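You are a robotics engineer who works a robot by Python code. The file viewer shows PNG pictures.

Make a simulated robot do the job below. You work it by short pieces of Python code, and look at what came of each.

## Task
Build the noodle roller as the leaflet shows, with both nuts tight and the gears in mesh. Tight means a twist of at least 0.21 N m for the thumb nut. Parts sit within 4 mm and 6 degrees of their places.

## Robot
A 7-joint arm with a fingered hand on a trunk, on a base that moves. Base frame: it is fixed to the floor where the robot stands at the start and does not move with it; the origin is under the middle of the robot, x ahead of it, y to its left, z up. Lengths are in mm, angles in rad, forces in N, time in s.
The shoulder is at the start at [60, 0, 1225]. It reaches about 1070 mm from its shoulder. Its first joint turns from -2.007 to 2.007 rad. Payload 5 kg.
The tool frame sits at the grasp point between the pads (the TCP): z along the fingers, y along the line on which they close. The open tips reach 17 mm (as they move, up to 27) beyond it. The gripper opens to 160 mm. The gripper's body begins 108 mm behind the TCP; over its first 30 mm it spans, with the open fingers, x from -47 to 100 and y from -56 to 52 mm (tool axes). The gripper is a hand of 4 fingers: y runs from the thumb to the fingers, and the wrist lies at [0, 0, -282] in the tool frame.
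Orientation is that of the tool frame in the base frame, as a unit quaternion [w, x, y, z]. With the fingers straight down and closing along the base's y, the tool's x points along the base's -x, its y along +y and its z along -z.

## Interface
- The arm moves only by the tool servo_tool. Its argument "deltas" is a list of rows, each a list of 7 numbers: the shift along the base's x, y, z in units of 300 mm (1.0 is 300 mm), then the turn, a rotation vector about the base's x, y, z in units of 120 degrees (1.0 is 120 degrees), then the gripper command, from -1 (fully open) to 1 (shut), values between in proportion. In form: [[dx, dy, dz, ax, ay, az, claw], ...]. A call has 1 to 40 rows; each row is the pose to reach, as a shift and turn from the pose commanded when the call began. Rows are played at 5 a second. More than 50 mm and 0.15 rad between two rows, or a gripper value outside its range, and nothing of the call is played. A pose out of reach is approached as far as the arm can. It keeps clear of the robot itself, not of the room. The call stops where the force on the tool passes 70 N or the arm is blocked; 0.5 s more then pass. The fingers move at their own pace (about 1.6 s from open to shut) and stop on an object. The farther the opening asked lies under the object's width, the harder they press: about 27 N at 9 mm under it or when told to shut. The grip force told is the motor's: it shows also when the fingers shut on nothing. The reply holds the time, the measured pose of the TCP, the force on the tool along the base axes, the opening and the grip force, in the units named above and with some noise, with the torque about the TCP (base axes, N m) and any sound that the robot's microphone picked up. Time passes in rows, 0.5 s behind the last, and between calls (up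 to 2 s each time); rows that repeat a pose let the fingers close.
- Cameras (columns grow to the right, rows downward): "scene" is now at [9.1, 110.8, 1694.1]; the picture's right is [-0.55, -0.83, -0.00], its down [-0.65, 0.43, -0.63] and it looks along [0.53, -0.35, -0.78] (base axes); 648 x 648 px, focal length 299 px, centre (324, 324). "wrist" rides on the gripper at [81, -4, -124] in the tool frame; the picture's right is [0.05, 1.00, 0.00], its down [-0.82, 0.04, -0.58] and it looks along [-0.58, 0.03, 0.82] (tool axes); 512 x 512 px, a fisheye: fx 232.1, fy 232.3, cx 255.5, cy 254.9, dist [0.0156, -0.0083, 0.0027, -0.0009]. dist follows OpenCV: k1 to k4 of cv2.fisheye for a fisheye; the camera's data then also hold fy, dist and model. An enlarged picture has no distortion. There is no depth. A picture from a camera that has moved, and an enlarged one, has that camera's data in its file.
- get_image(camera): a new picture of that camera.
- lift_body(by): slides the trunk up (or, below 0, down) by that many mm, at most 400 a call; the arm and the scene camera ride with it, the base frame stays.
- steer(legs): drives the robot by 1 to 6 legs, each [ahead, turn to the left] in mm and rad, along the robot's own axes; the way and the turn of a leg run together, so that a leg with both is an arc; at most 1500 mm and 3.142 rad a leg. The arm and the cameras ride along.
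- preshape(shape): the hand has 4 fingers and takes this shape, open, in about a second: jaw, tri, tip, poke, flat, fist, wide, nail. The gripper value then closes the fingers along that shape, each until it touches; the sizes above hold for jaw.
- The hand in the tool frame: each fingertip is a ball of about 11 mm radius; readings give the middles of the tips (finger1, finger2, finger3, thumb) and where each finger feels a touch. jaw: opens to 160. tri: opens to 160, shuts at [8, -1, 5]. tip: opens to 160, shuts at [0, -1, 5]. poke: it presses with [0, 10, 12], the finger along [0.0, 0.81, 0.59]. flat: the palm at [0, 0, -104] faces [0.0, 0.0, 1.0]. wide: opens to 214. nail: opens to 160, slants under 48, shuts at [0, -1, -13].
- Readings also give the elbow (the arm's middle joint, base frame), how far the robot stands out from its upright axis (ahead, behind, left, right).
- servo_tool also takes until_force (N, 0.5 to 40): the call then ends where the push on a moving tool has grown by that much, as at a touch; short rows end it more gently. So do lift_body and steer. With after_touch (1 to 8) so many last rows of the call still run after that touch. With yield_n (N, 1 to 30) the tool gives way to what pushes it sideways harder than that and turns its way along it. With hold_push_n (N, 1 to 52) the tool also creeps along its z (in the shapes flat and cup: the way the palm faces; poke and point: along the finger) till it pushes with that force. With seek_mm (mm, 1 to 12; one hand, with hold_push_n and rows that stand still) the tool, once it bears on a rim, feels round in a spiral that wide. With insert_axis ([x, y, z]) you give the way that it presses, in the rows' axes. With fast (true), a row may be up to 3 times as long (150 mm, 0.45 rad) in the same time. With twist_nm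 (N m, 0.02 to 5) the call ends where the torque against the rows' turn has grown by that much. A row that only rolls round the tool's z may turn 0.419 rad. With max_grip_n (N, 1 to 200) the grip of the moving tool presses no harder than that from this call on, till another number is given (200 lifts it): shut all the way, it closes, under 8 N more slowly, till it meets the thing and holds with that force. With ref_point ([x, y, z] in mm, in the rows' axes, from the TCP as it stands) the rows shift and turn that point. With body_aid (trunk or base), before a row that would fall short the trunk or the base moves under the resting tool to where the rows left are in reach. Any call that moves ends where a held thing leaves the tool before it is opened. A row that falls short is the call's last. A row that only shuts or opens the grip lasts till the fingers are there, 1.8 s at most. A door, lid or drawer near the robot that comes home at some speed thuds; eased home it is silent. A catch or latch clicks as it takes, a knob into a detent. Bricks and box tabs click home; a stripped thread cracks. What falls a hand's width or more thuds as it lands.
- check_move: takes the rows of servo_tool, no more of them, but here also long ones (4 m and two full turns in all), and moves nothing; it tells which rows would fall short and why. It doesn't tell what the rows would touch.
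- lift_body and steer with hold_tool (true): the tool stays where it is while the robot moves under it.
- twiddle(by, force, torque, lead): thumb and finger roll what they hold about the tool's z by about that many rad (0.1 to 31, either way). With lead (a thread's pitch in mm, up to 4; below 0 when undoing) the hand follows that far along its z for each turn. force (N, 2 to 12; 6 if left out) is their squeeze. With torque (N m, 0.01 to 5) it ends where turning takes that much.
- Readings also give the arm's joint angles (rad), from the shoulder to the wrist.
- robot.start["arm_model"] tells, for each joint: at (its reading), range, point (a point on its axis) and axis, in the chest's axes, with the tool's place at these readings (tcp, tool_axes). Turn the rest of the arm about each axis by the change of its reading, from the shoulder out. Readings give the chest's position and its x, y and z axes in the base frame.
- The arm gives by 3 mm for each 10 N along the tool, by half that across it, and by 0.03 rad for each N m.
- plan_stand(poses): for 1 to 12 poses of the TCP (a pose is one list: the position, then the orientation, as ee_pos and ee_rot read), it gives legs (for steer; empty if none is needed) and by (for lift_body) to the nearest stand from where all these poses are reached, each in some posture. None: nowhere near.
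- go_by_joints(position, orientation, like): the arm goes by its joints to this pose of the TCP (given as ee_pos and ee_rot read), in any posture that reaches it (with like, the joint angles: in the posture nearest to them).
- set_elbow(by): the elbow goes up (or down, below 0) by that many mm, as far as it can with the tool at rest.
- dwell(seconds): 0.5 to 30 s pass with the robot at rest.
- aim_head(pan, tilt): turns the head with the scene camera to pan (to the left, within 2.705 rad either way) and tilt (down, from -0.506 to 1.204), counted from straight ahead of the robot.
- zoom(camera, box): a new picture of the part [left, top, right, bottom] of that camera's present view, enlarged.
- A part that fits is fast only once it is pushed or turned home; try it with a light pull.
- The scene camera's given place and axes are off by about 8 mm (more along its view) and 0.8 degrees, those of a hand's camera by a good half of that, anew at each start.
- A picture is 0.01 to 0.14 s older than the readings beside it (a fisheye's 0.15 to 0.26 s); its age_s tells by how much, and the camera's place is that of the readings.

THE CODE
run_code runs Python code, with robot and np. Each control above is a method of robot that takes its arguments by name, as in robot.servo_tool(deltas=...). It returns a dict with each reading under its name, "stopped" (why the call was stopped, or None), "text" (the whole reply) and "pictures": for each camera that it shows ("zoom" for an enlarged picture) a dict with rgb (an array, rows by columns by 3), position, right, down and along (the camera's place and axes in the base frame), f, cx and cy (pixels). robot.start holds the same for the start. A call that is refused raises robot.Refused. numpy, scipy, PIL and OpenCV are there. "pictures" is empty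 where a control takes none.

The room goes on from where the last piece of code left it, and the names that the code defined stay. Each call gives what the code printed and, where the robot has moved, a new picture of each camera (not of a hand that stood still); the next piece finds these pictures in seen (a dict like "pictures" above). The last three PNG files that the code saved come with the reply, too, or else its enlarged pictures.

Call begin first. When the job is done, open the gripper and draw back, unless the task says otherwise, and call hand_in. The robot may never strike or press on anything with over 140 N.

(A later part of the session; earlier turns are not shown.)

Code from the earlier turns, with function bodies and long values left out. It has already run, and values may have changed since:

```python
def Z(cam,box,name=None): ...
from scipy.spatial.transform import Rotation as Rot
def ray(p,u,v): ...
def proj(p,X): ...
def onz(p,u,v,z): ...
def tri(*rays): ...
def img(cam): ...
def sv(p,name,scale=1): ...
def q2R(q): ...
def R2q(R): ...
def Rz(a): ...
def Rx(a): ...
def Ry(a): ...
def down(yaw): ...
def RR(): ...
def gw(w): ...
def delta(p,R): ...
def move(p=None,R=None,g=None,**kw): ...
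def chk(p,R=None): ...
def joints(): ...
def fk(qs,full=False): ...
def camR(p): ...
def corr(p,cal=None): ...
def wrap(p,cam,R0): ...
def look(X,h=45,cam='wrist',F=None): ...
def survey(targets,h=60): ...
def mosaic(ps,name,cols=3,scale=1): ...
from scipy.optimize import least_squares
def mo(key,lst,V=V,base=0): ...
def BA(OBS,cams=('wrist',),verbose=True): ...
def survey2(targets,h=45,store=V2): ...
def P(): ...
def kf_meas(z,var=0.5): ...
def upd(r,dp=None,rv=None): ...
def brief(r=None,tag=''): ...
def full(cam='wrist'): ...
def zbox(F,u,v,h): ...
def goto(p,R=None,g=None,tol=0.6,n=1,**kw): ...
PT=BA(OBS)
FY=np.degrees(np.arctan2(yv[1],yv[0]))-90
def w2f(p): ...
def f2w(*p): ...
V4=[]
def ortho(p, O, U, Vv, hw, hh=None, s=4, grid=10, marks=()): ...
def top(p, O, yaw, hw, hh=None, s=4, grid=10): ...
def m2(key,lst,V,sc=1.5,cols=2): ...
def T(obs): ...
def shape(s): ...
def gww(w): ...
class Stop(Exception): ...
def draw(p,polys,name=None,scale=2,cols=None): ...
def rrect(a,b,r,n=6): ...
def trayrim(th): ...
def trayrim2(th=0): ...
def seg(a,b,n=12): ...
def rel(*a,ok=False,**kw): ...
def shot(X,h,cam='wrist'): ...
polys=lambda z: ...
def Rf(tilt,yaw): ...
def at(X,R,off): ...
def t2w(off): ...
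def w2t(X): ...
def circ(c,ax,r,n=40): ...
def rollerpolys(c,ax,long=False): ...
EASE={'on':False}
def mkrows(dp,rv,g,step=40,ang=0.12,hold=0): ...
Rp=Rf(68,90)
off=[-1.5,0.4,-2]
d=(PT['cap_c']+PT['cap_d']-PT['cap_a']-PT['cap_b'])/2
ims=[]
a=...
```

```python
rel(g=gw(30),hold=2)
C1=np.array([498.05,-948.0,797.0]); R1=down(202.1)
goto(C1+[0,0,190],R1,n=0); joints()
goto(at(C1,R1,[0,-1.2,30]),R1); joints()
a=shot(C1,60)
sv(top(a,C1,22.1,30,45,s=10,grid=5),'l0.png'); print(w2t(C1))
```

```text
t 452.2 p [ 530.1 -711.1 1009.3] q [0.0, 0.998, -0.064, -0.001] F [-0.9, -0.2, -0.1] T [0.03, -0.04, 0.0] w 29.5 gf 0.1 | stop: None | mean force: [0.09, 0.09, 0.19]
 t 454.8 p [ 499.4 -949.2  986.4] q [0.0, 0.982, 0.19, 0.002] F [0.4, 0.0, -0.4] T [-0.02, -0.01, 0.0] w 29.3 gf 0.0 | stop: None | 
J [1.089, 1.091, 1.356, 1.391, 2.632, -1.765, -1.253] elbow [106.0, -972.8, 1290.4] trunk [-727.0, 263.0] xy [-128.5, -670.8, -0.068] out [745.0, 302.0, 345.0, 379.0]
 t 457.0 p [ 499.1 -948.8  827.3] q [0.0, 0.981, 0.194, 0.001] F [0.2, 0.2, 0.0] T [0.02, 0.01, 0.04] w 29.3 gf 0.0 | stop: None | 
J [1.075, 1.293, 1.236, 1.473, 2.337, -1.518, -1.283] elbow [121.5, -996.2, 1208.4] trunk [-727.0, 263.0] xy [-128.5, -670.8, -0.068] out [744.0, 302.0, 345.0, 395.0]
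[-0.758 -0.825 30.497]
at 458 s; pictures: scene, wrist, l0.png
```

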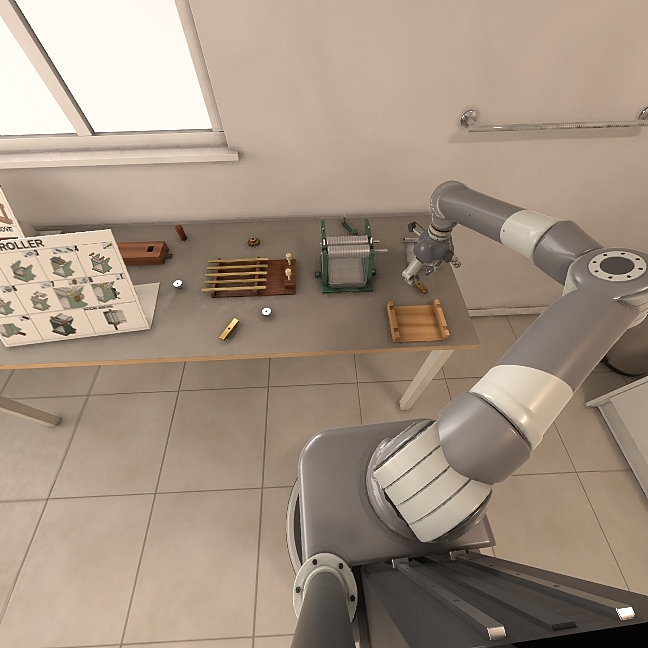

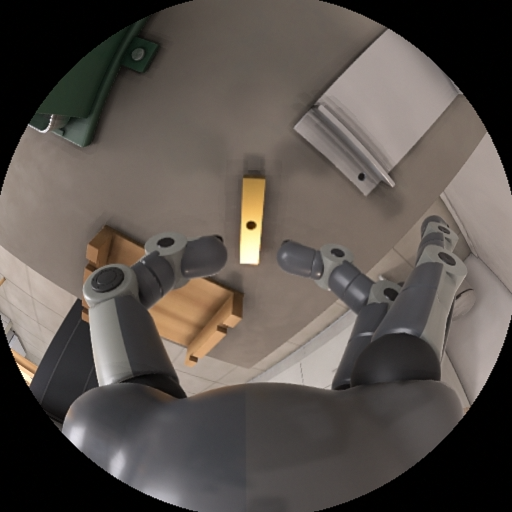

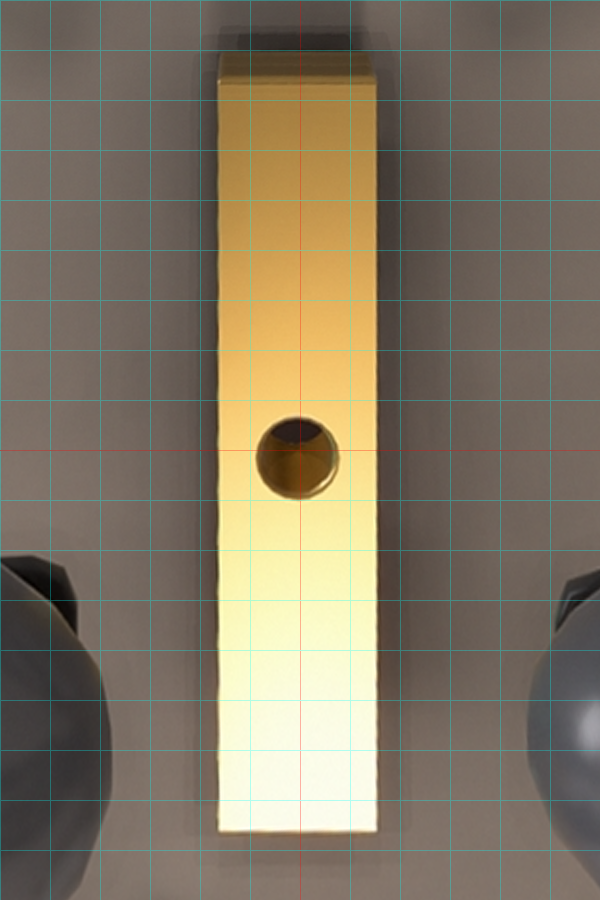

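```python
def touch(d,step=2,f=3,**kw):
    e=EASE['on'];EASE['on']=False
    try: r=rel(d,step=step,until_force=f,ok=True,**kw)
    finally: EASE['on']=e
    return r
rel(RR()@[-1.3,0.3,0]+[0,0,-37],step=10,until_force=3)
r=touch((0,0,-16),step=1.5,f=3)
rel((0,0,0.8),hold=1)
r=rel(g=gw(18),hold=1); r=rel(g=gw(7),hold=5,max_grip_n=12); print(r['fingertips'])
r=rel((0,0,16),step=5,hold=3); print(r['fingertips'])
F=full(); a=zbox(F,252,240,85); sv(a,'l0.png',2)
sv(look(P()+[0,0,20],40,'scene'),'l1.png',1.3)
```

```text
t 459.5 p [ 497.2 -949.1  791.2] q [0.0, 0.981, 0.194, 0.001] F [0.1, 0.4, -1.1] T [0.02, -0.01, 0.01] w 29.3 gf 0.0 | stop: None | 
 t 462.1 p [ 498.1 -951.4  779.3] q [0.0, 0.981, 0.194, 0.001] F [-0.1, 0.5, 1.2] T [0.02, 0.02, 0.0] w 30.0 gf 0.0 | stop: stopped in row 10: the force on the tool changed by as much as was asked; the commanded pose now lies on the row's line, as far along as the tool got | touch: [-, -, -, [-0.9, -28.2, -0.8]] ; stopped in row 10: the force on the tool changed by as much as was asked; the commanded pose now lies on the row's line, as far along as the tool got
 t 462.8 p [ 497.8 -950.1  779.7] q [0.0, 0.981, 0.194, 0.001] F [-0.3, 0.1, -0.4] T [-0.02, 0.02, -0.01] w 30.0 gf 0.1 | stop: None | 
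 t 464.3 p [ 497.8 -950.1  779.7] q [0.0, 0.981, 0.194, 0.001] F [-0.3, 0.8, 0.0] T [-0.08, 0.0, -0.03] w 17.4 gf 0.0 | stop: None | mean force: [-0.01, 0.16, 0.22] ; touch: [-, -, [-29.9, 120.5, 0.2], [0.0, -9.0, -14.1]]
 t 466.4 p [ 498.3 -952.3  782.6] q [0.013, 0.981, 0.195, 0.0] F [0.5, -2.3, 5.2] T [-0.73, -0.29, -0.04] w 12.3 gf 12.1 | stop: None | mean force: [0.56, -1.18, 3.0] ; touch: [[30.1, 109.2, 5.0], [0.0, 7.9, -12.8], [-30.3, 109.5, 5.9], [-0.1, -8.4, -13.9]]
[[29.9, 109.2, -3.2], [0.4, 16.1, -13.0], [-29.7, 109.2, -2.8], [0.3, -17.7, -14.1]]
 t 468.2 p [ 498.  -950.3  795.3] q [0.001, 0.981, 0.193, -0.003] F [0.8, -0.9, 0.0] T [-0.04, -0.02, -0.02] w 10.9 gf 11.8 | stop: None | mean force: [0.1, -0.52, -0.5] ; touch: [[33.1, 91.7, 12.5], [-0.5, 8.6, -11.1], -, [0.0, -8.0, -13.9]]
[[29.7, 96.4, 3.6], [-0.7, 16.4, -11.7], [-30.0, 94.7, 5.5], [0.3, -17.7, -14.1]]
at 468 s; pictures: scene, wrist, l0.png, l1.png
```

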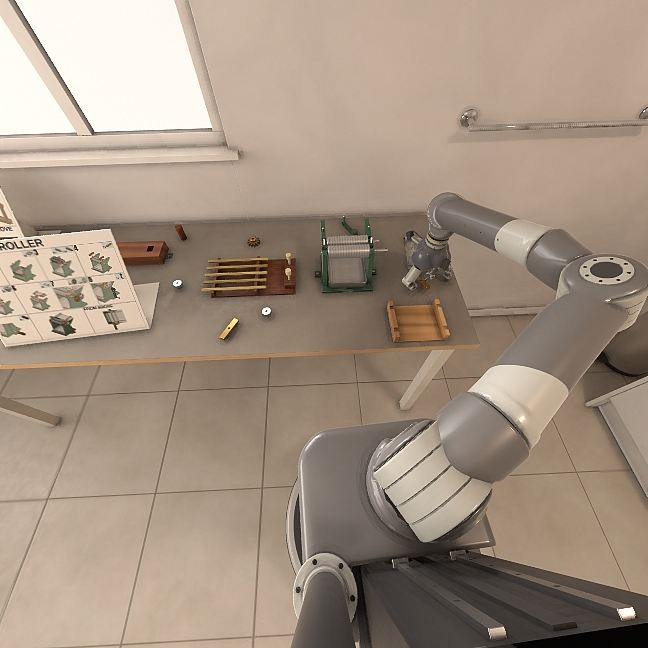

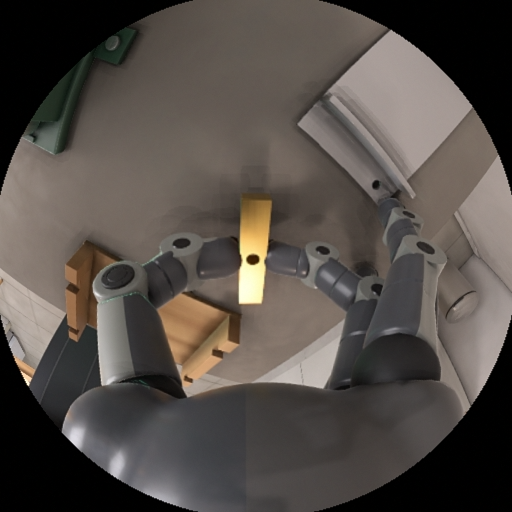

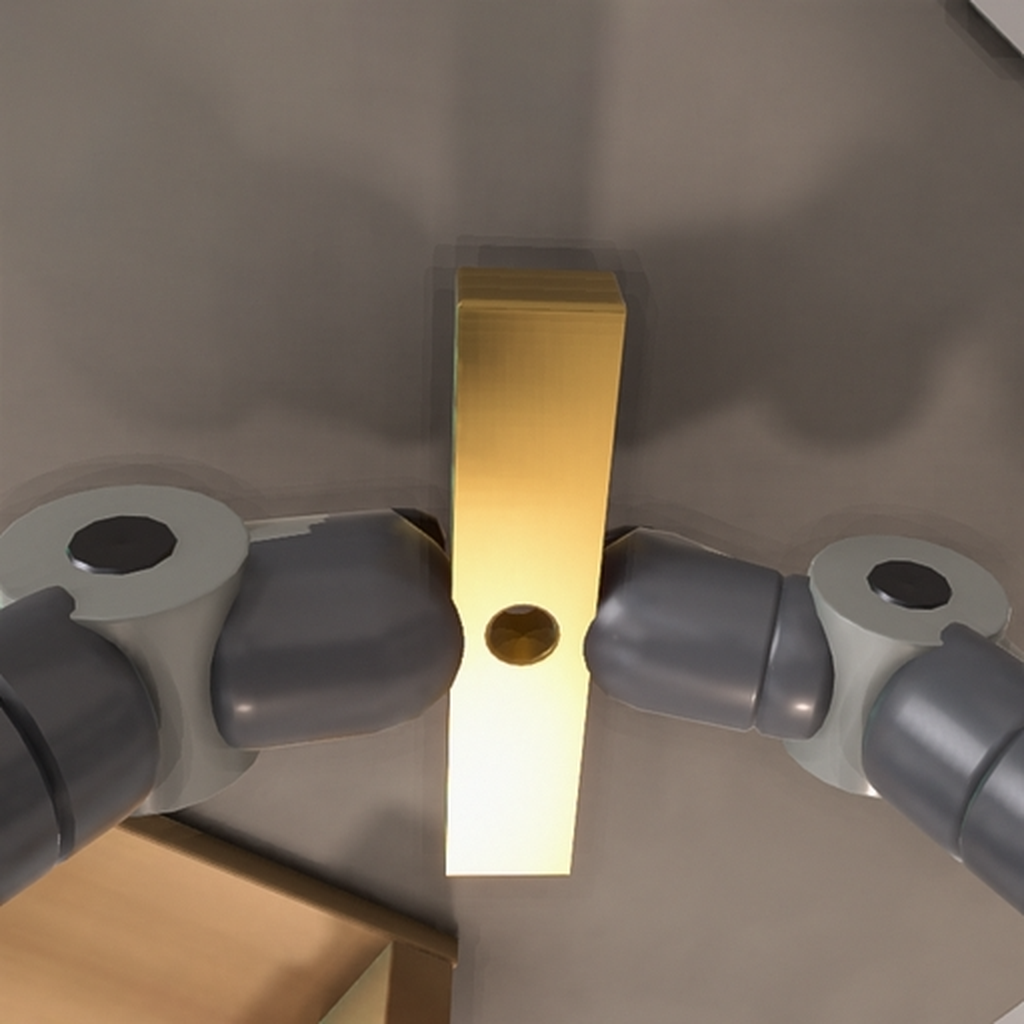

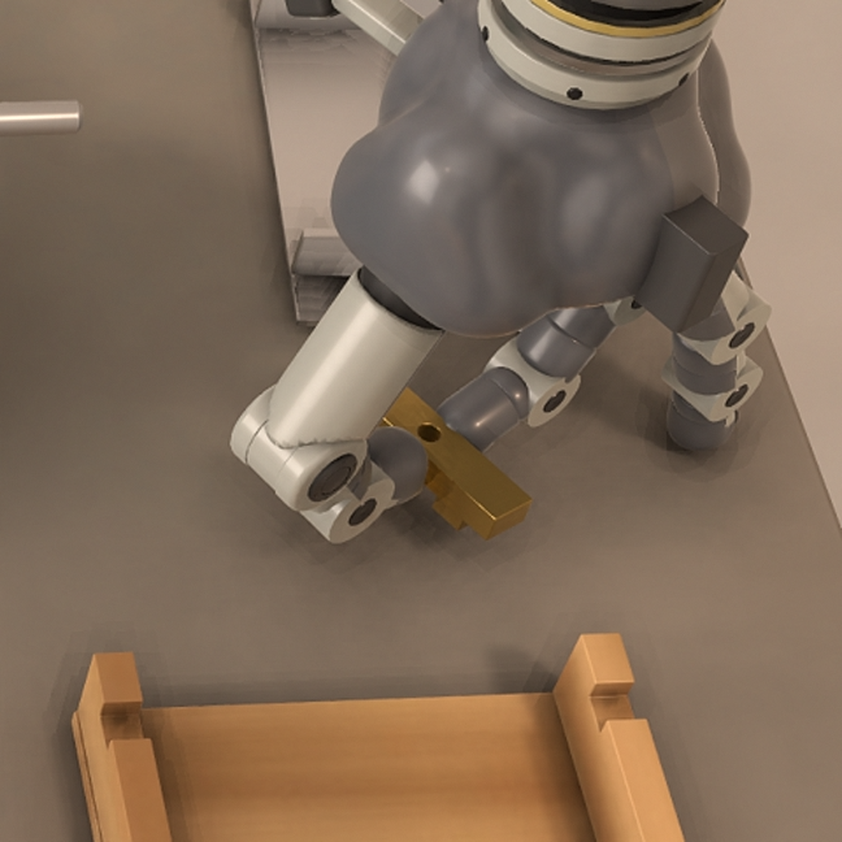

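```python
def fitpose(p,pts,uvs,t0,R0=np.eye(3),prior=None):
    # pose of a thing in the tool frame from pixel points
    p=corr(p); pts=np.array(pts,float);uvs=np.array(uvs,float)
    def res(x):
        R=Rot.from_rotvec(x[3:]).as_matrix()@R0
        X=(p['tR']@((R@pts.T).T+x[:3]).T).T+p['tp']
        r=(proj(p,X)-uvs).ravel()
        if prior is not None: r=np.r_[r,(x-np.r_[t0,0,0,0])/np.array(prior)]
        return r
    s=least_squares(res,np.r_[t0,0,0,0]); print('t',s.x[:3].round(2),'rot deg',np.degrees(s.x[3:]).round(2),'rms',np.sqrt(np.mean(s.fun**2)).round(2))
    return s.x[:3],Rot.from_rotvec(s.x[3:]).as_matrix()@R0
CAPP=[(37.7,-7.85,0),(37.7,7.85,0),(-37.7,-7.85,0),(-37.7,7.85,0),(0,0,0)]
fitpose(a,CAPP,np.array([(457,306),(626,309),(446,875),(570,876),(522,634)])/2,[0,0,-17])
rel((0,0,40),step=10)
goto([497,-949,1010],R1,n=0,step=30)
goto(f2w(0,-73,975),Rf(0,180),step=30); joints()
upd(robot.dwell(seconds=0.5));F=full(); a=zbox(F,252,240,85); sv(a,'l0.png',2)
```

```text
t [  1.37   0.02 -18.03] rot deg [ 2.41 -0.63 -0.24] rms 0.39
 t 469.8 p [ 498.1 -950.6  836. ] q [0.001, 0.981, 0.194, -0.003] F [-0.2, 0.2, -0.7] T [-0.01, 0.0, -0.02] w 10.9 gf 11.7 | stop: None | touch: [-, [-0.1, 7.7, -12.2], -, [0.4, -7.5, -14.2]]
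 t 471.9 p [ 496.6 -948.3 1010.6] q [-0.002, 0.981, 0.193, 0.003] F [0.0, -0.5, -1.2] T [-0.04, 0.01, -0.02] w 10.9 gf 12.3 | stop: None | touch: [-, [0.1, 7.5, -11.4], -, [0.3, -8.0, -14.4]]
 t 475.0 p [ 591.5 -792.5  975.9] q [-0.004, 0.998, -0.067, 0.003] F [-0.7, 0.2, -0.9] T [0.0, -0.01, -0.01] w 11.0 gf 11.8 | stop: None | touch: [-, [0.1, 7.6, -12.2], -, [0.2, -9.1, -13.9]]
J [0.693, 1.066, 1.19, 1.222, 2.704, -1.707, -0.599] elbow [207.9, -887.1, 1289.9] trunk [-724.0, 266.0] xy [-128.5, -670.8, -0.068] out [833.0, 302.0, 345.0, 345.0]
at 476 s; pictures: scene, wrist, l0.png
```

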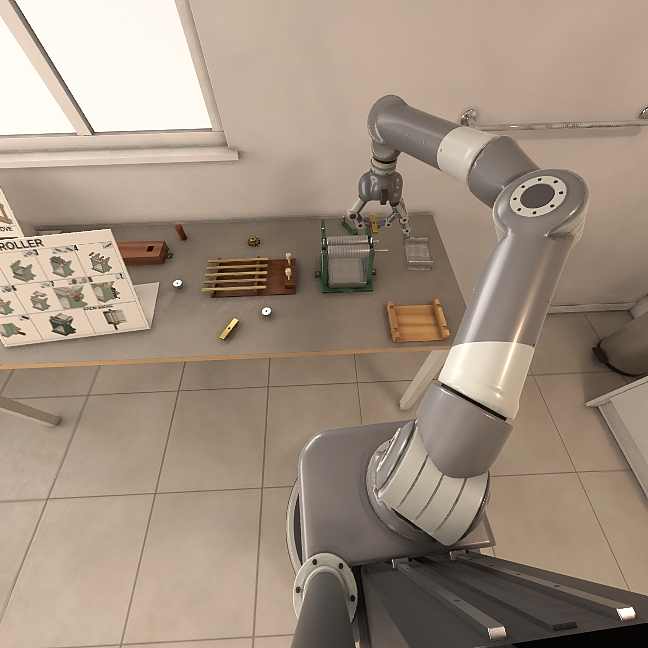

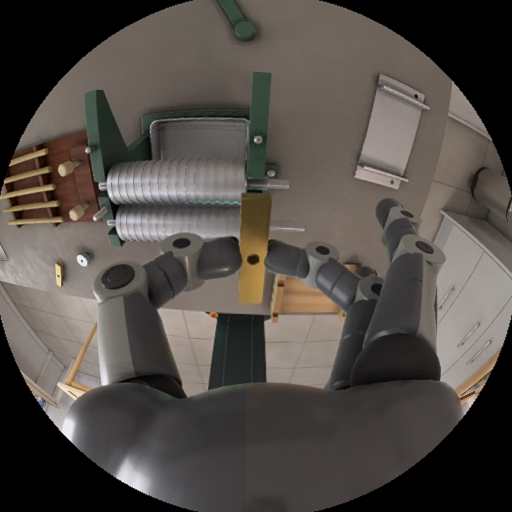

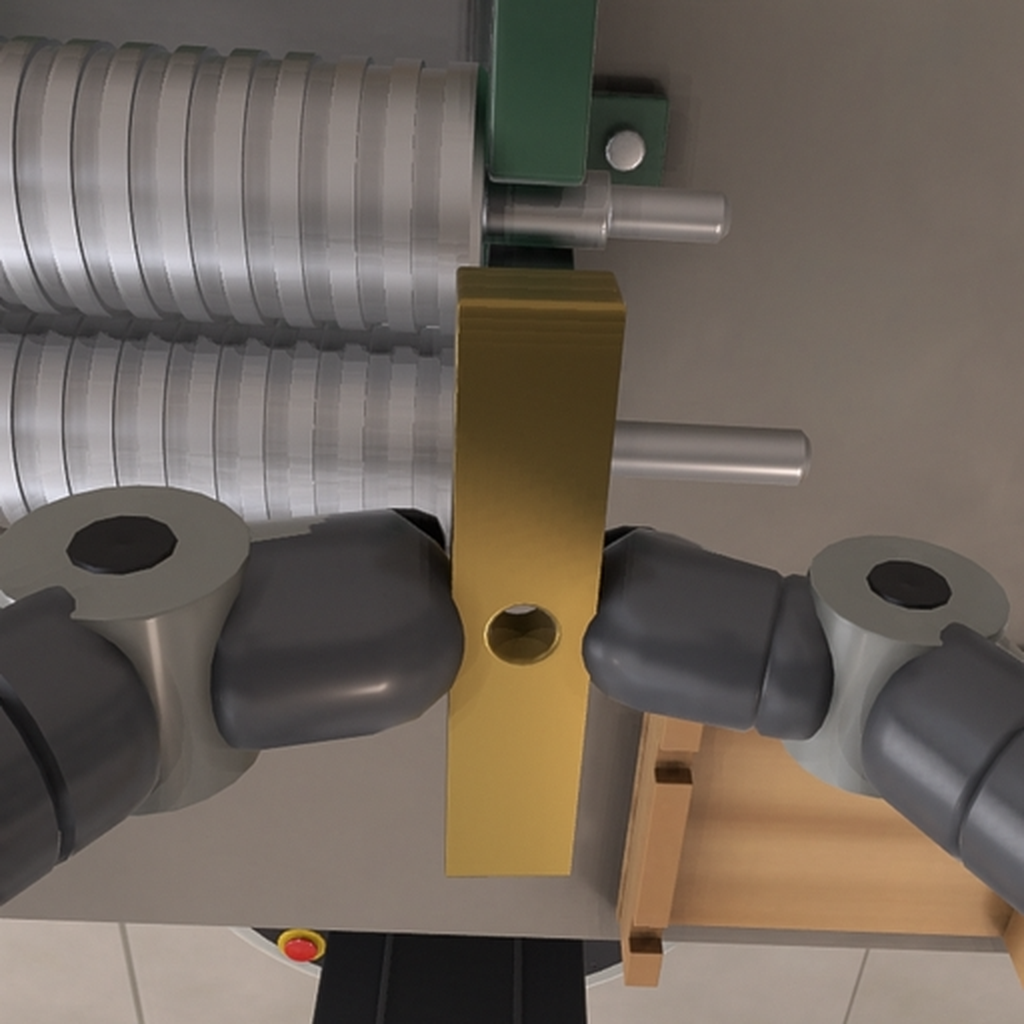

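```python
Rp=Rf(0,180); off=[0.9,-0.3,-8]
goto(at(f2w(0,-73,946),Rp,off),Rp,step=10,until_force=3)
r=touch((0,0,-18),step=1.2,f=2.5); print(w2f(t2w(off)))
upd(robot.dwell(seconds=0.5));F=full(); a=zbox(F,252,240,70); sv(a,'l0.png',1.6)
sv(look(f2w(0,-73,930),36,'scene'),'l1.png',1.3)
```

```text
t 478.4 p [ 590.1 -792.8  938.4] q [-0.002, 0.998, -0.064, -0.002] F [-0.8, 0.1, -0.9] T [0.01, 0.01, 0.0] w 11.0 gf 11.9 | stop: None | touch: [-, [-1.1, 8.2, -11.9], -, [0.0, -7.8, -13.6]]
 t 481.7 p [ 590.  -792.7  920.2] q [-0.002, 0.998, -0.064, -0.002] F [-1.0, -0.8, -1.7] T [0.03, 0.01, -0.03] w 11.0 gf 12.2 | stop: None | touch: [-, [-0.2, 7.6, -11.7], -, [0.3, -8.1, -13.5]]
[ -0.498 -73.148 928.237]
at 482 s; pictures: scene, wrist, l0.png, l1.png
```

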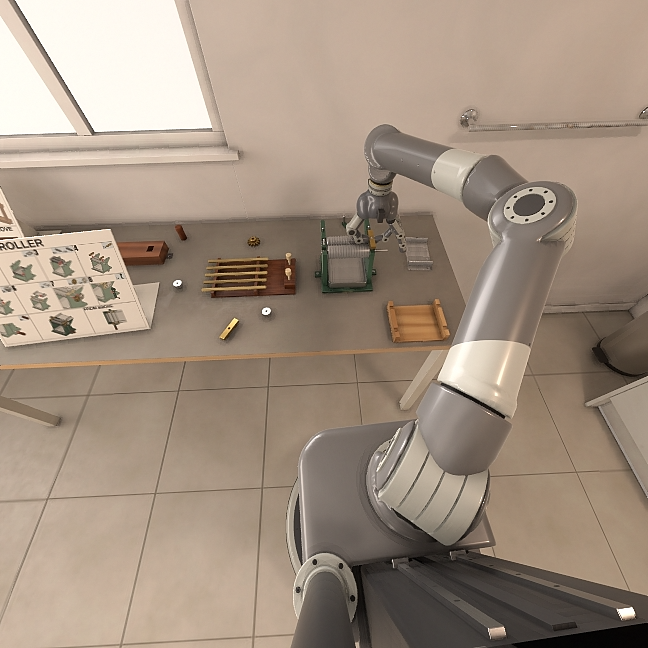

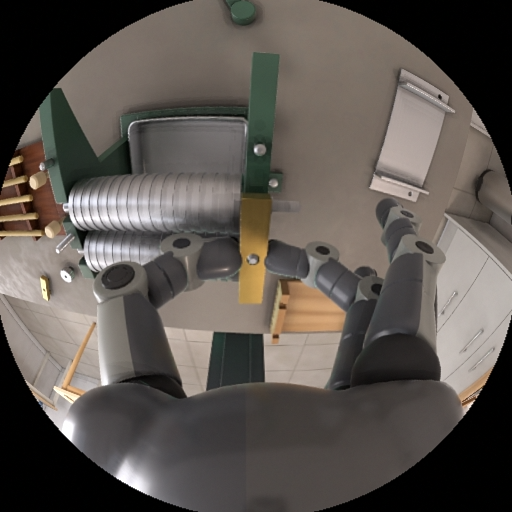

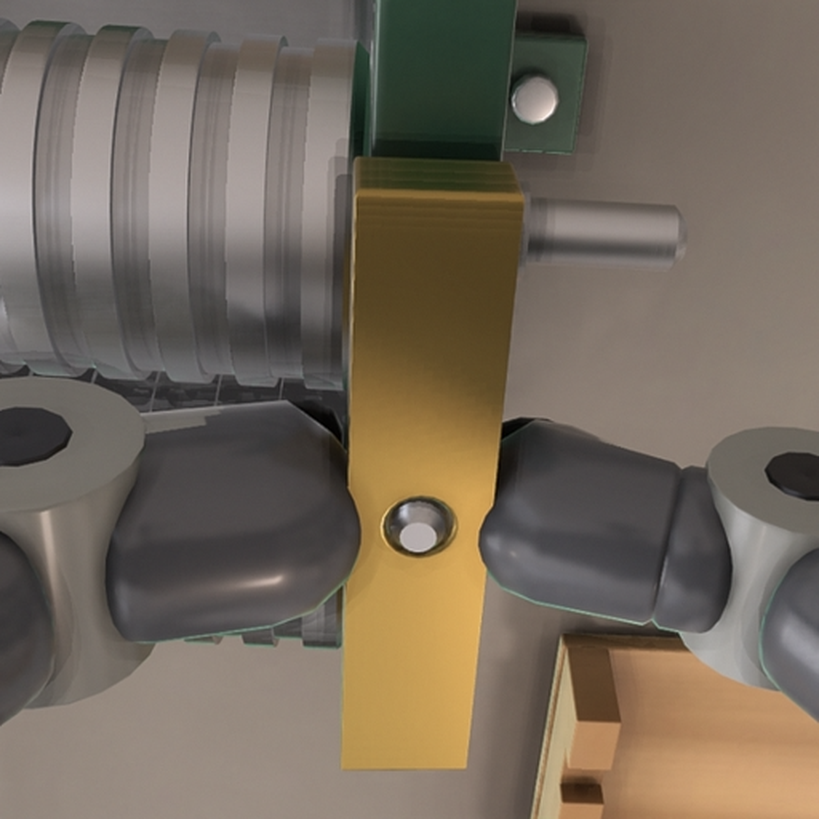

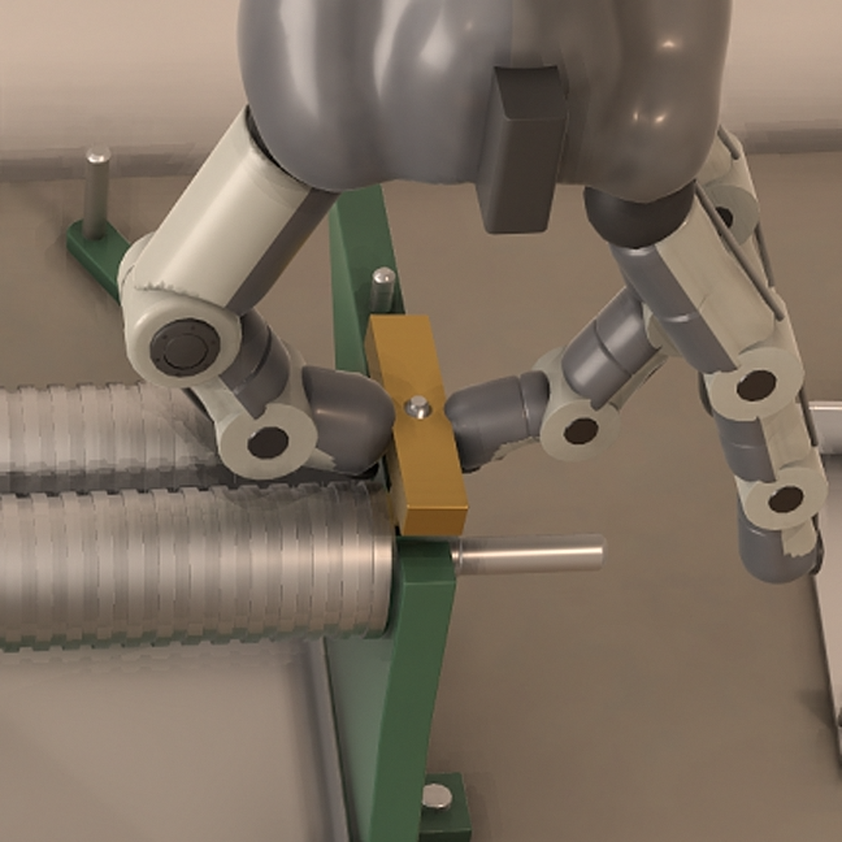

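```python
r=touch((0,0,-12),step=1.0,f=2.5); print(w2f(t2w(off)))
rel((0,0,0.5))
rel(g=gw(30),hold=3)
rel((0,0,40),step=10,until_force=4)
upd(robot.dwell(seconds=0.5));F=full(); a=look(f2w(0,-73,928),55,F=F); sv(a,'l0.png',1.6)
sv(look(f2w(0,-73,930),36,'scene'),'l1.png',1.3)
```

```text
t 483.4 p [ 589.5 -792.8  918.1] q [-0.002, 0.998, -0.064, -0.002] F [0.6, -0.9, -0.6] T [-0.01, 0.02, -0.02] w 11.6 gf 11.5 | stop: stopped in row 3: the force on the tool changed by as much as was asked; the commanded pose now lies on the row's line, as far along as the tool got | touch: [-, [-0.3, 8.2, -13.2], -, [-0.1, -8.2, -14.0]] ; stopped in row 3: the force on the tool changed by as much as was asked; the commanded pose now lies on the row's line, as far along as the tool got
[ -1.008 -73.306 926.097]
 t 483.6 p [ 589.5 -792.8  918.6] q [-0.002, 0.998, -0.064, -0.002] F [-0.1, -0.1, -0.5] T [-0.05, -0.02, -0.01] w 11.6 gf 12.1 | stop: None | touch: [-, [0.1, 8.4, -12.4], -, [0.1, -8.3, -14.5]]
 t 485.5 p [ 590.3 -792.6  919. ] q [-0.002, 0.998, -0.064, -0.002] F [1.1, 0.8, 2.7] T [0.05, -0.01, 0.0] w 31.2 gf 0.1 | stop: None | mean force: [0.56, -0.25, 0.77] ; touch: [-, -, -, [-7.7, -19.7, -1.1]]
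 t 487.6 p [ 590.1 -792.6  959.3] q [-0.002, 0.998, -0.064, -0.001] F [-0.1, -0.4, 0.7] T [-0.06, 0.02, -0.02] w 30.8 gf 0.1 | stop: None |
at 488 s; pictures: scene, wrist, l0.png, l1.png
```

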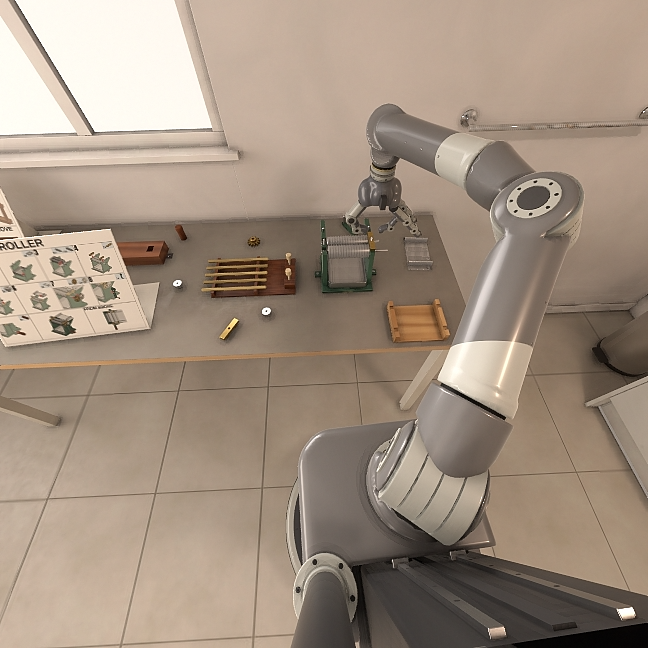

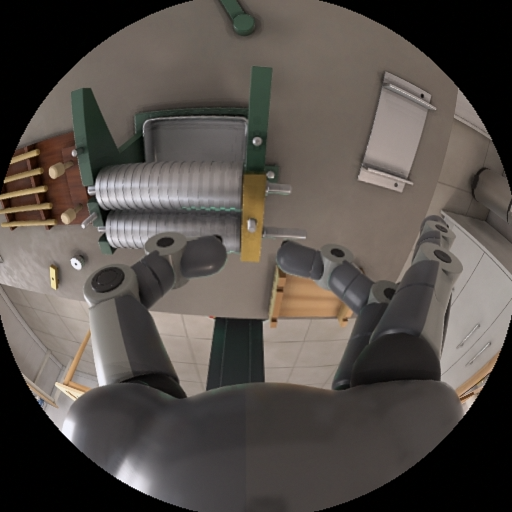

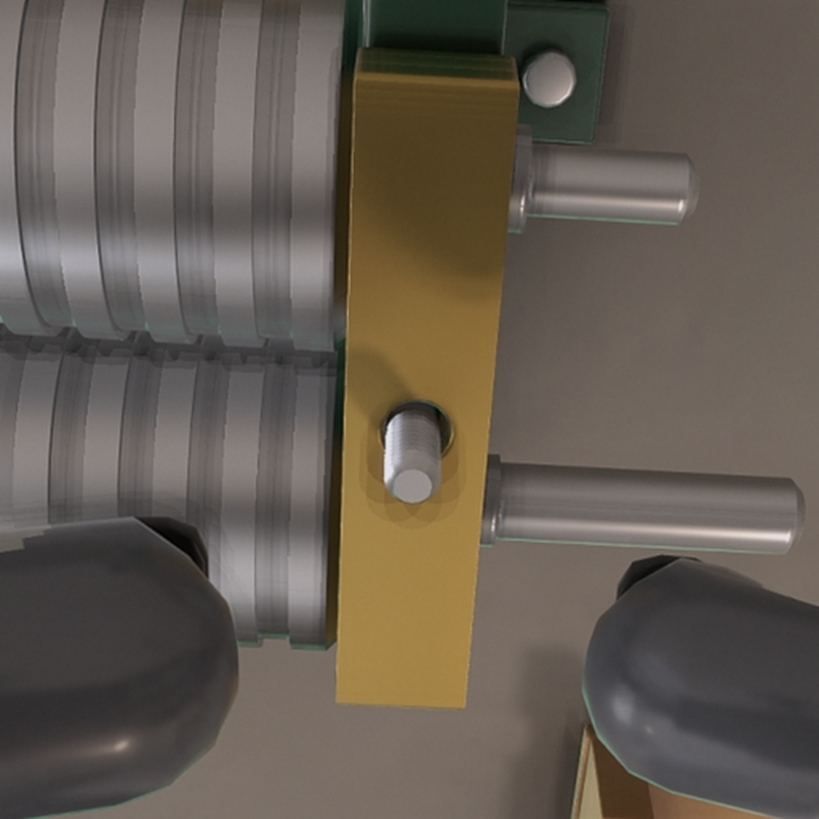

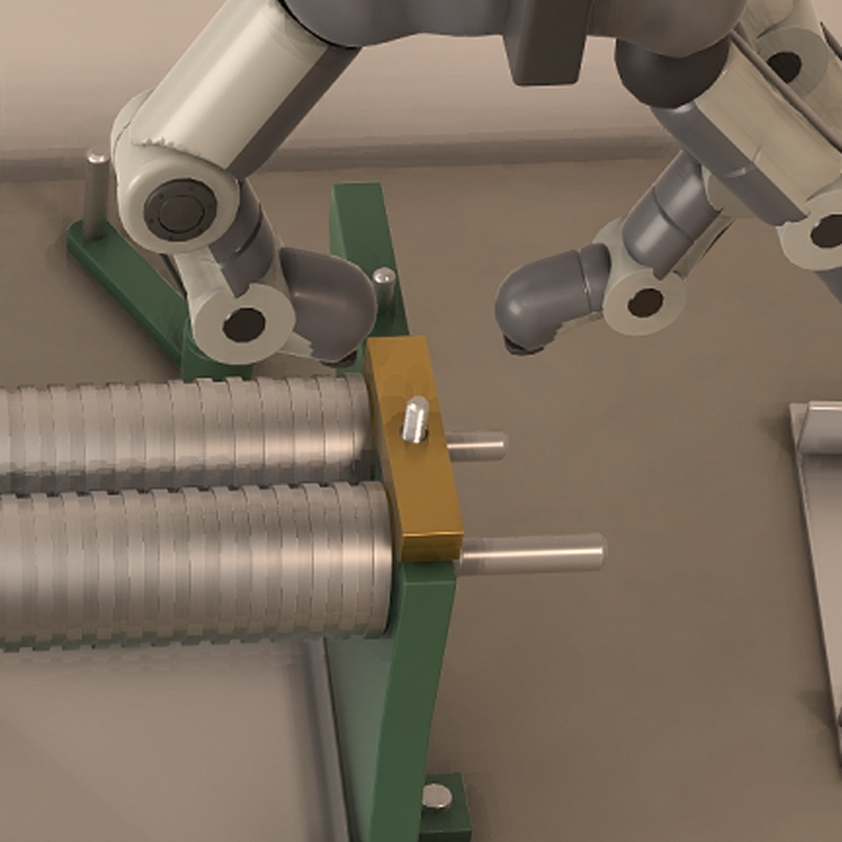

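```python
cs=[T(mo('cap',l,V4))[0] for l in [[(191,337),(639,327),(1153,210),(197,907)],[(222,380),(667,376),(1134,269),(254,916)],[(413,252),(913,238),(1430,363),(329,628)],[(383,202),(888,183),(1451,310),(264,618)]]]
H2,e=T(mo('cap',[(299,295),(773,283),(1294,289),(259,777)],V4)); print(np.array(cs),H2,e)
c0=[onz(corr(V4[3]['cap']),u,v-512,797) for u,v in [(197,907),(254,916),(329,628),(264,618)]]
d=(c0[2]+c0[3]-c0[0]-c0[1]); A2=np.degrees(np.arctan2(d[1],d[0])); print(A2,np.mean(c0,0))
C2=np.array([H2[0],H2[1],797.]); R1=down(A2+180)
goto(f2w(-20,-73,1020),Rf(0,180),n=0)
goto(f2w(-150,200,1020),Rf(0,165),n=0); joints()
goto(C2+[0,0,150],R1,n=0); joints()
goto(at(C2,R1,[0,-1.2,30]),R1); joints()
a=shot(C2,60)
sv(top(a,C2,A2,30,45,s=10,grid=5),'l0.png'); print(w2t(C2))
```

```text
[[ 410.351 -293.246  796.811]
 [ 400.822 -305.618  797.135]
 [ 461.383 -350.765  797.179]
 [ 470.522 -338.108  797.013]] [ 435.629 -321.899  796.672] [0.1, 0.6, 0.4, 0.7]
-36.526971673931676 [ 436.578 -321.726  797.   ]
 t 489.3 p [ 571.9 -790.5 1020.2] q [-0.002, 0.998, -0.068, 0.003] F [0.8, -0.6, -0.2] T [0.0, 0.03, -0.01] w 30.8 gf 0.1 | stop: None | 
 t 492.0 p [ 478.3 -500.2 1020.3] q [0.003, 0.981, -0.194, 0.001] F [-0.4, -0.7, -0.3] T [-0.02, 0.0, -0.02] w 30.8 gf 0.0 | stop: None | 
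J [0.421, 0.834, 1.264, 1.581, 2.801, -1.602, 0.18] elbow [208.4, -776.1, 1366.1] trunk [-725.0, 265.0] xy [-128.5, -670.8, -0.068] out [700.0, 302.0, 345.0, 345.0]
 t 494.1 p [ 434.9 -323.   947.7] q [-0.002, 0.95, -0.313, -0.002] F [-0.9, -0.3, 0.4] T [0.01, -0.05, 0.0] w 30.8 gf 0.1 | stop: None | 
J [0.002, 0.948, 1.115, 1.497, 2.7, -1.485, 0.658] elbow [257.0, -664.0, 1326.6] trunk [-725.0, 265.0] xy [-128.5, -670.8, -0.068] out [638.0, 302.0, 470.0, 345.0]
 t 496.1 p [ 435. -323.  827.] q [0.003, 0.95, -0.312, -0.001] F [0.6, -0.2, -0.2] T [-0.02, 0.0, -0.02] w 30.8 gf 0.1 | stop: None | 
J [-0.038, 1.108, 1.018, 1.538, 2.482, -1.302, 0.67] elbow [288.9, -652.1, 1265.6] trunk [-725.0, 265.0] xy [-128.5, -670.8, -0.068] out [638.0, 302.0, 470.0, 345.0]
[-0.44  -1.391 29.9  ]
at 497 s; pictures: scene, wrist, l0.png
```

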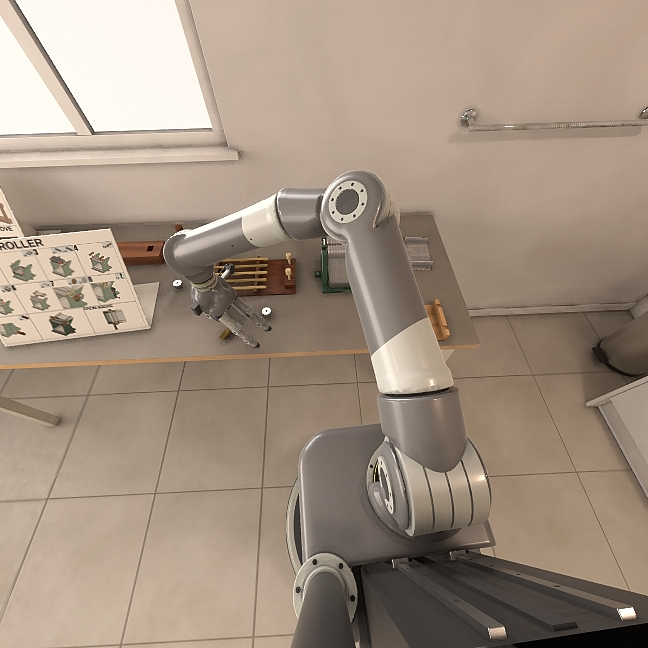

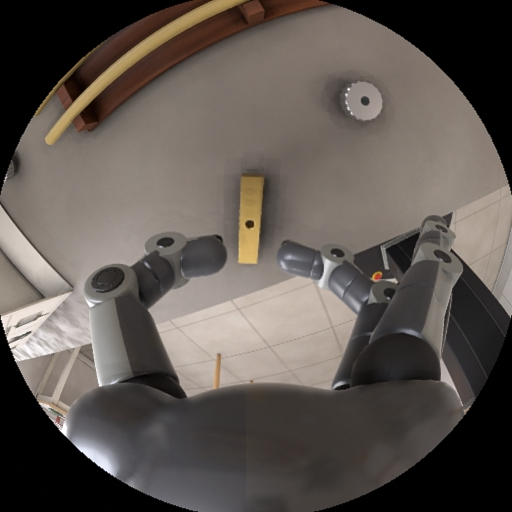

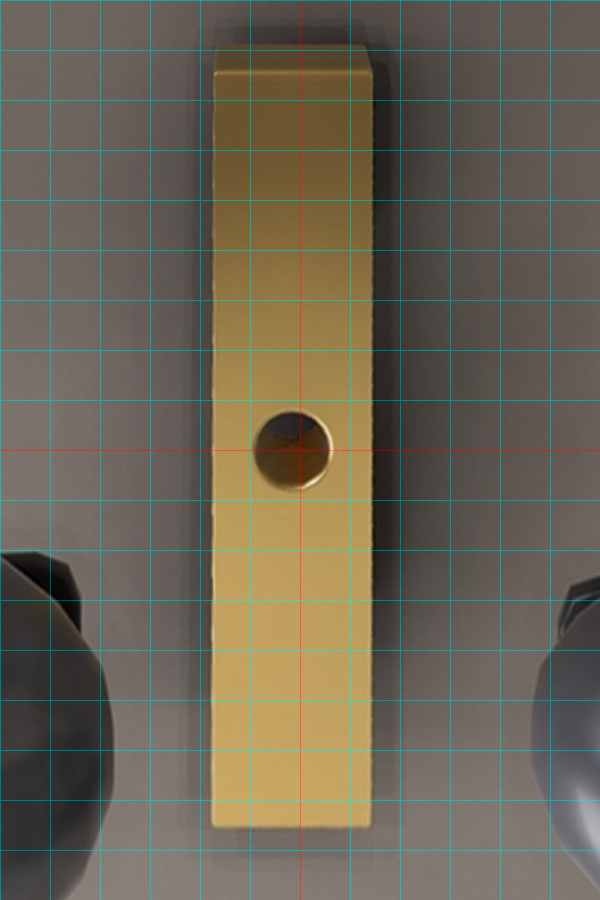

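```python
rel(RR()@[-0.3,-0.9,0]+[0,0,-38],step=10,until_force=3)
r=touch((0,0,-14),step=1.5,f=2.5)
rel((0,0,0.8),hold=1)
r=rel(g=gw(18),hold=1); r=rel(g=gw(11),hold=4,max_grip_n=12); print(r['fingertips'])
r=rel((0,0,18),step=5,hold=1); r=rel(g=gw(7),hold=3)
rel((0,0,40),step=10)
goto(C2+[0,0,220],R1,n=0,step=30)
chk(f2w(-60,100,1010),Rf(0,60)); 
goto(f2w(-100,150,1015),Rf(0,70),n=0,step=30); joints()
chk(f2w(0,73,975),Rf(0,0))
goto(f2w(0,73,985),Rf(0,0),step=30); joints()
upd(robot.dwell(seconds=0.5));F=full(); a=zbox(F,252,240,85); sv(a,'l0.png',2)
```

```text
t 498.8 p [ 435.  -322.5  788.9] q [0.003, 0.95, -0.312, 0.003] F [-0.2, 0.2, -0.1] T [-0.02, -0.01, -0.02] w 30.8 gf 0.1 | stop: None | 
 t 501.0 p [ 437.1 -322.3  778.8] q [0.002, 0.95, -0.312, 0.005] F [1.0, 0.0, 0.6] T [0.02, -0.02, 0.01] w 30.9 gf 0.1 | stop: stopped in row 9: the force on the tool changed by as much as was asked; the commanded pose now lies on the row's line, as far along as the tool got | touch: [-, -, -, [-0.1, -28.3, -0.8]] ; stopped in row 9: the force on the tool changed by as much as was asked; the commanded pose now lies on the row's line, as far along as the tool got
 t 501.7 p [ 436.1 -322.5  780.2] q [0.003, 0.95, -0.312, 0.004] F [-0.2, -0.6, -0.6] T [0.05, 0.01, 0.01] w 30.8 gf 0.1 | stop: None | 
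 t 503.1 p [ 435.9 -322.4  780.4] q [0.003, 0.95, -0.312, 0.003] F [0.7, 0.8, 0.2] T [0.04, -0.01, -0.01] w 17.5 gf 0.0 | stop: None | mean force: [-0.07, 0.09, 0.22]
 t 505.0 p [ 435.6 -322.4  780.6] q [0.014, 0.95, -0.312, -0.001] F [0.5, -0.6, 5.2] T [-0.54, 0.56, 0.08] w 12.2 gf 4.3 | stop: None | mean force: [-0.47, -1.2, 3.27] ; touch: [[30.4, 111.0, 5.5], [0.5, 7.9, -12.3], [-29.8, 109.8, 4.9], [-0.2, -7.8, -14.3]]
[[30.3, 109.7, -3.1], [-0.3, 15.8, -12.0], [-29.8, 110.1, -2.6], [-0.2, -19.2, -13.7]]
 t 506.7 p [ 435.4 -322.3  799. ] q [0.003, 0.949, -0.314, 0.003] F [-0.2, 0.2, -1.1] T [0.01, 0.01, -0.02] w 12.2 gf 4.0 | stop: None | touch: [-, [-0.4, 8.1, -11.7], -, [-0.1, -8.0, -13.6]]
 t 507.9 p [ 435.4 -322.3  799. ] q [0.003, 0.949, -0.314, 0.002] F [-0.2, -0.5, -1.6] T [0.02, 0.02, 0.02] w 11.8 gf 11.9 | stop: None | mean force: [0.08, -0.02, -1.52] ; touch: [-, [0.0, 7.6, -12.6], -, [0.1, -7.6, -13.9]]
 t 509.4 p [ 435.6 -321.7  838.7] q [0.002, 0.949, -0.314, 0.003] F [0.2, 0.2, -1.1] T [0.02, -0.01, 0.01] w 11.8 gf 12.5 | stop: None | touch: [-, [-0.4, 7.8, -13.3], -, [-0.2, -8.4, -13.9]]
 t 511.8 p [ 434.5 -324.1 1014. ] q [0.002, 0.95, -0.313, 0.0] F [0.6, 0.4, -0.3] T [0.02, 0.0, 0.03] w 11.7 gf 11.7 | stop: None | touch: [-, [-0.5, 8.1, -12.8], -, [0.1, -7.9, -13.5]]
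chk every row is in reach
fingertips at the last pose, as now bent (base frame): [[463.0, -578.0, 1007.0], [543.0, -602.0, 1025.0], [500.0, -531.0, 1007.0], [570.0, -623.0, 1026.0]]
 t 515.6 p [ 523.5 -558.2 1017.5] q [-0.001, -0.516, 0.856, 0.001] F [-0.8, 0.3, -0.9] T [-0.02, 0.0, 0.0] w 11.7 gf 12.4 | stop: None | touch: [-, [0.1, 9.0, -12.5], -, [-0.6, -7.9, -13.8]]
J [0.464, 0.881, 1.225, 1.47, 2.805, -1.644, 1.714] elbow [213.4, -794.9, 1353.8] trunk [-725.0, 265.0] xy [-128.5, -670.8, -0.068] out [728.0, 302.0, 345.0, 345.0]
chk every row is in reach
fingertips at the last pose, as now bent (base frame): [[592.0, -550.0, 969.0], [612.0, -631.0, 987.0], [652.0, -557.0, 969.0], [608.0, -665.0, 989.0]]
 t 519.7 p [ 610.9 -648.4  984.6] q [0.001, 0.066, 0.998, -0.005] F [0.0, -0.1, -0.4] T [0.05, -0.02, -0.01] w 11.7 gf 12.1 | stop: None | touch: [-, [-0.1, 8.4, -13.0], -, [-0.4, -8.4, -13.8]]
J [0.387, 0.984, 1.007, 1.152, 2.836, -1.667, 2.656] elbow [246.6, -791.9, 1309.5] trunk [-725.0, 265.0] xy [-128.5, -670.8, -0.068] out [803.0, 302.0, 345.0, 345.0]
at 520 s; pictures: scene, wrist, l0.png
```

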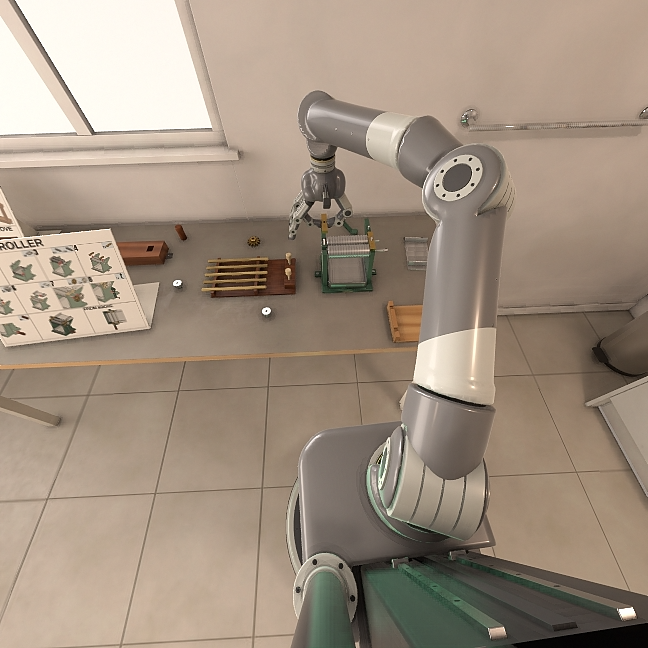

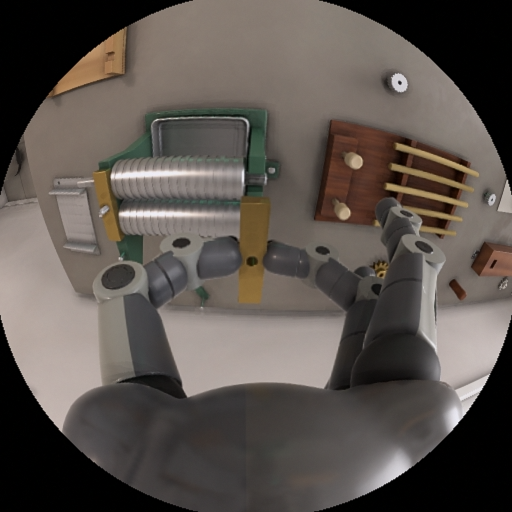

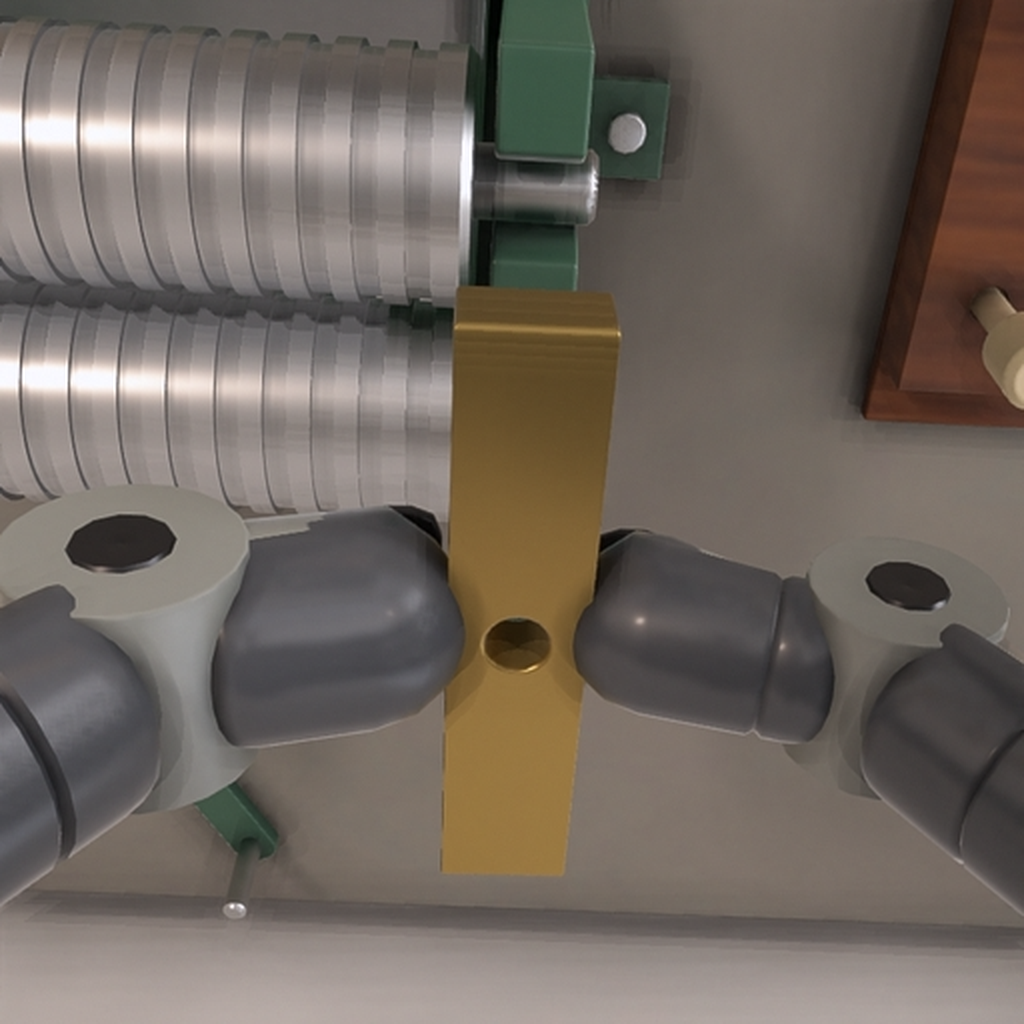

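```python
t,Rc=fitpose(a,CAPP,np.array([(454,328),(622,335),(442,873),(565,876),(517,645)])/2,[0,0,-17])
off=list(t+Rc@[0,0,10]); off[0]-=0.3; print(off)
Rp=Rf(0,0)
goto(at(f2w(0,73,946),Rp,off),Rp,step=10,until_force=3)
r=touch((0,0,-21),step=1.2,f=2.5); print(w2f(t2w(off)))
upd(robot.dwell(seconds=0.5));F=full(); a=zbox(F,252,240,70); sv(a,'l0.png',1.6)
```

```text
t [ -0.7   -0.36 -17.34] rot deg [ 0.67  1.46 -0.02] rms 0.37
[np.float64(-0.7481034063985572), np.float64(-0.48168711718437096), np.float64(-7.3460085303991445)]
 t 522.7 p [ 609.5 -647.1  938.2] q [0.001, 0.067, 0.998, 0.0] F [-0.3, 0.3, -1.3] T [0.04, -0.02, 0.01] w 11.7 gf 11.8 | stop: None | touch: [-, [-0.3, 7.4, -13.1], -, [-0.5, -8.1, -14.3]]
 t 527.1 p [ 607.5 -647.3  919.8] q [-0.003, 0.066, 0.998, 0.0] F [0.4, -0.2, -0.4] T [-0.01, 0.0, -0.03] w 11.4 gf 11.6 | stop: stopped in row 18: the force on the tool changed by as much as was asked; the commanded pose now lies on the row's line, as far along as the tool got | touch: [-, [0.1, 8.6, -12.5], -, [0.3, -7.7, -14.2]] ; stopped in row 18: the force on the tool changed by as much as was asked; the commanded pose now lies on the row's line, as far along as the tool got
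[ -2.317  72.546 927.142]
at 528 s; pictures: scene, wrist, l0.png
```

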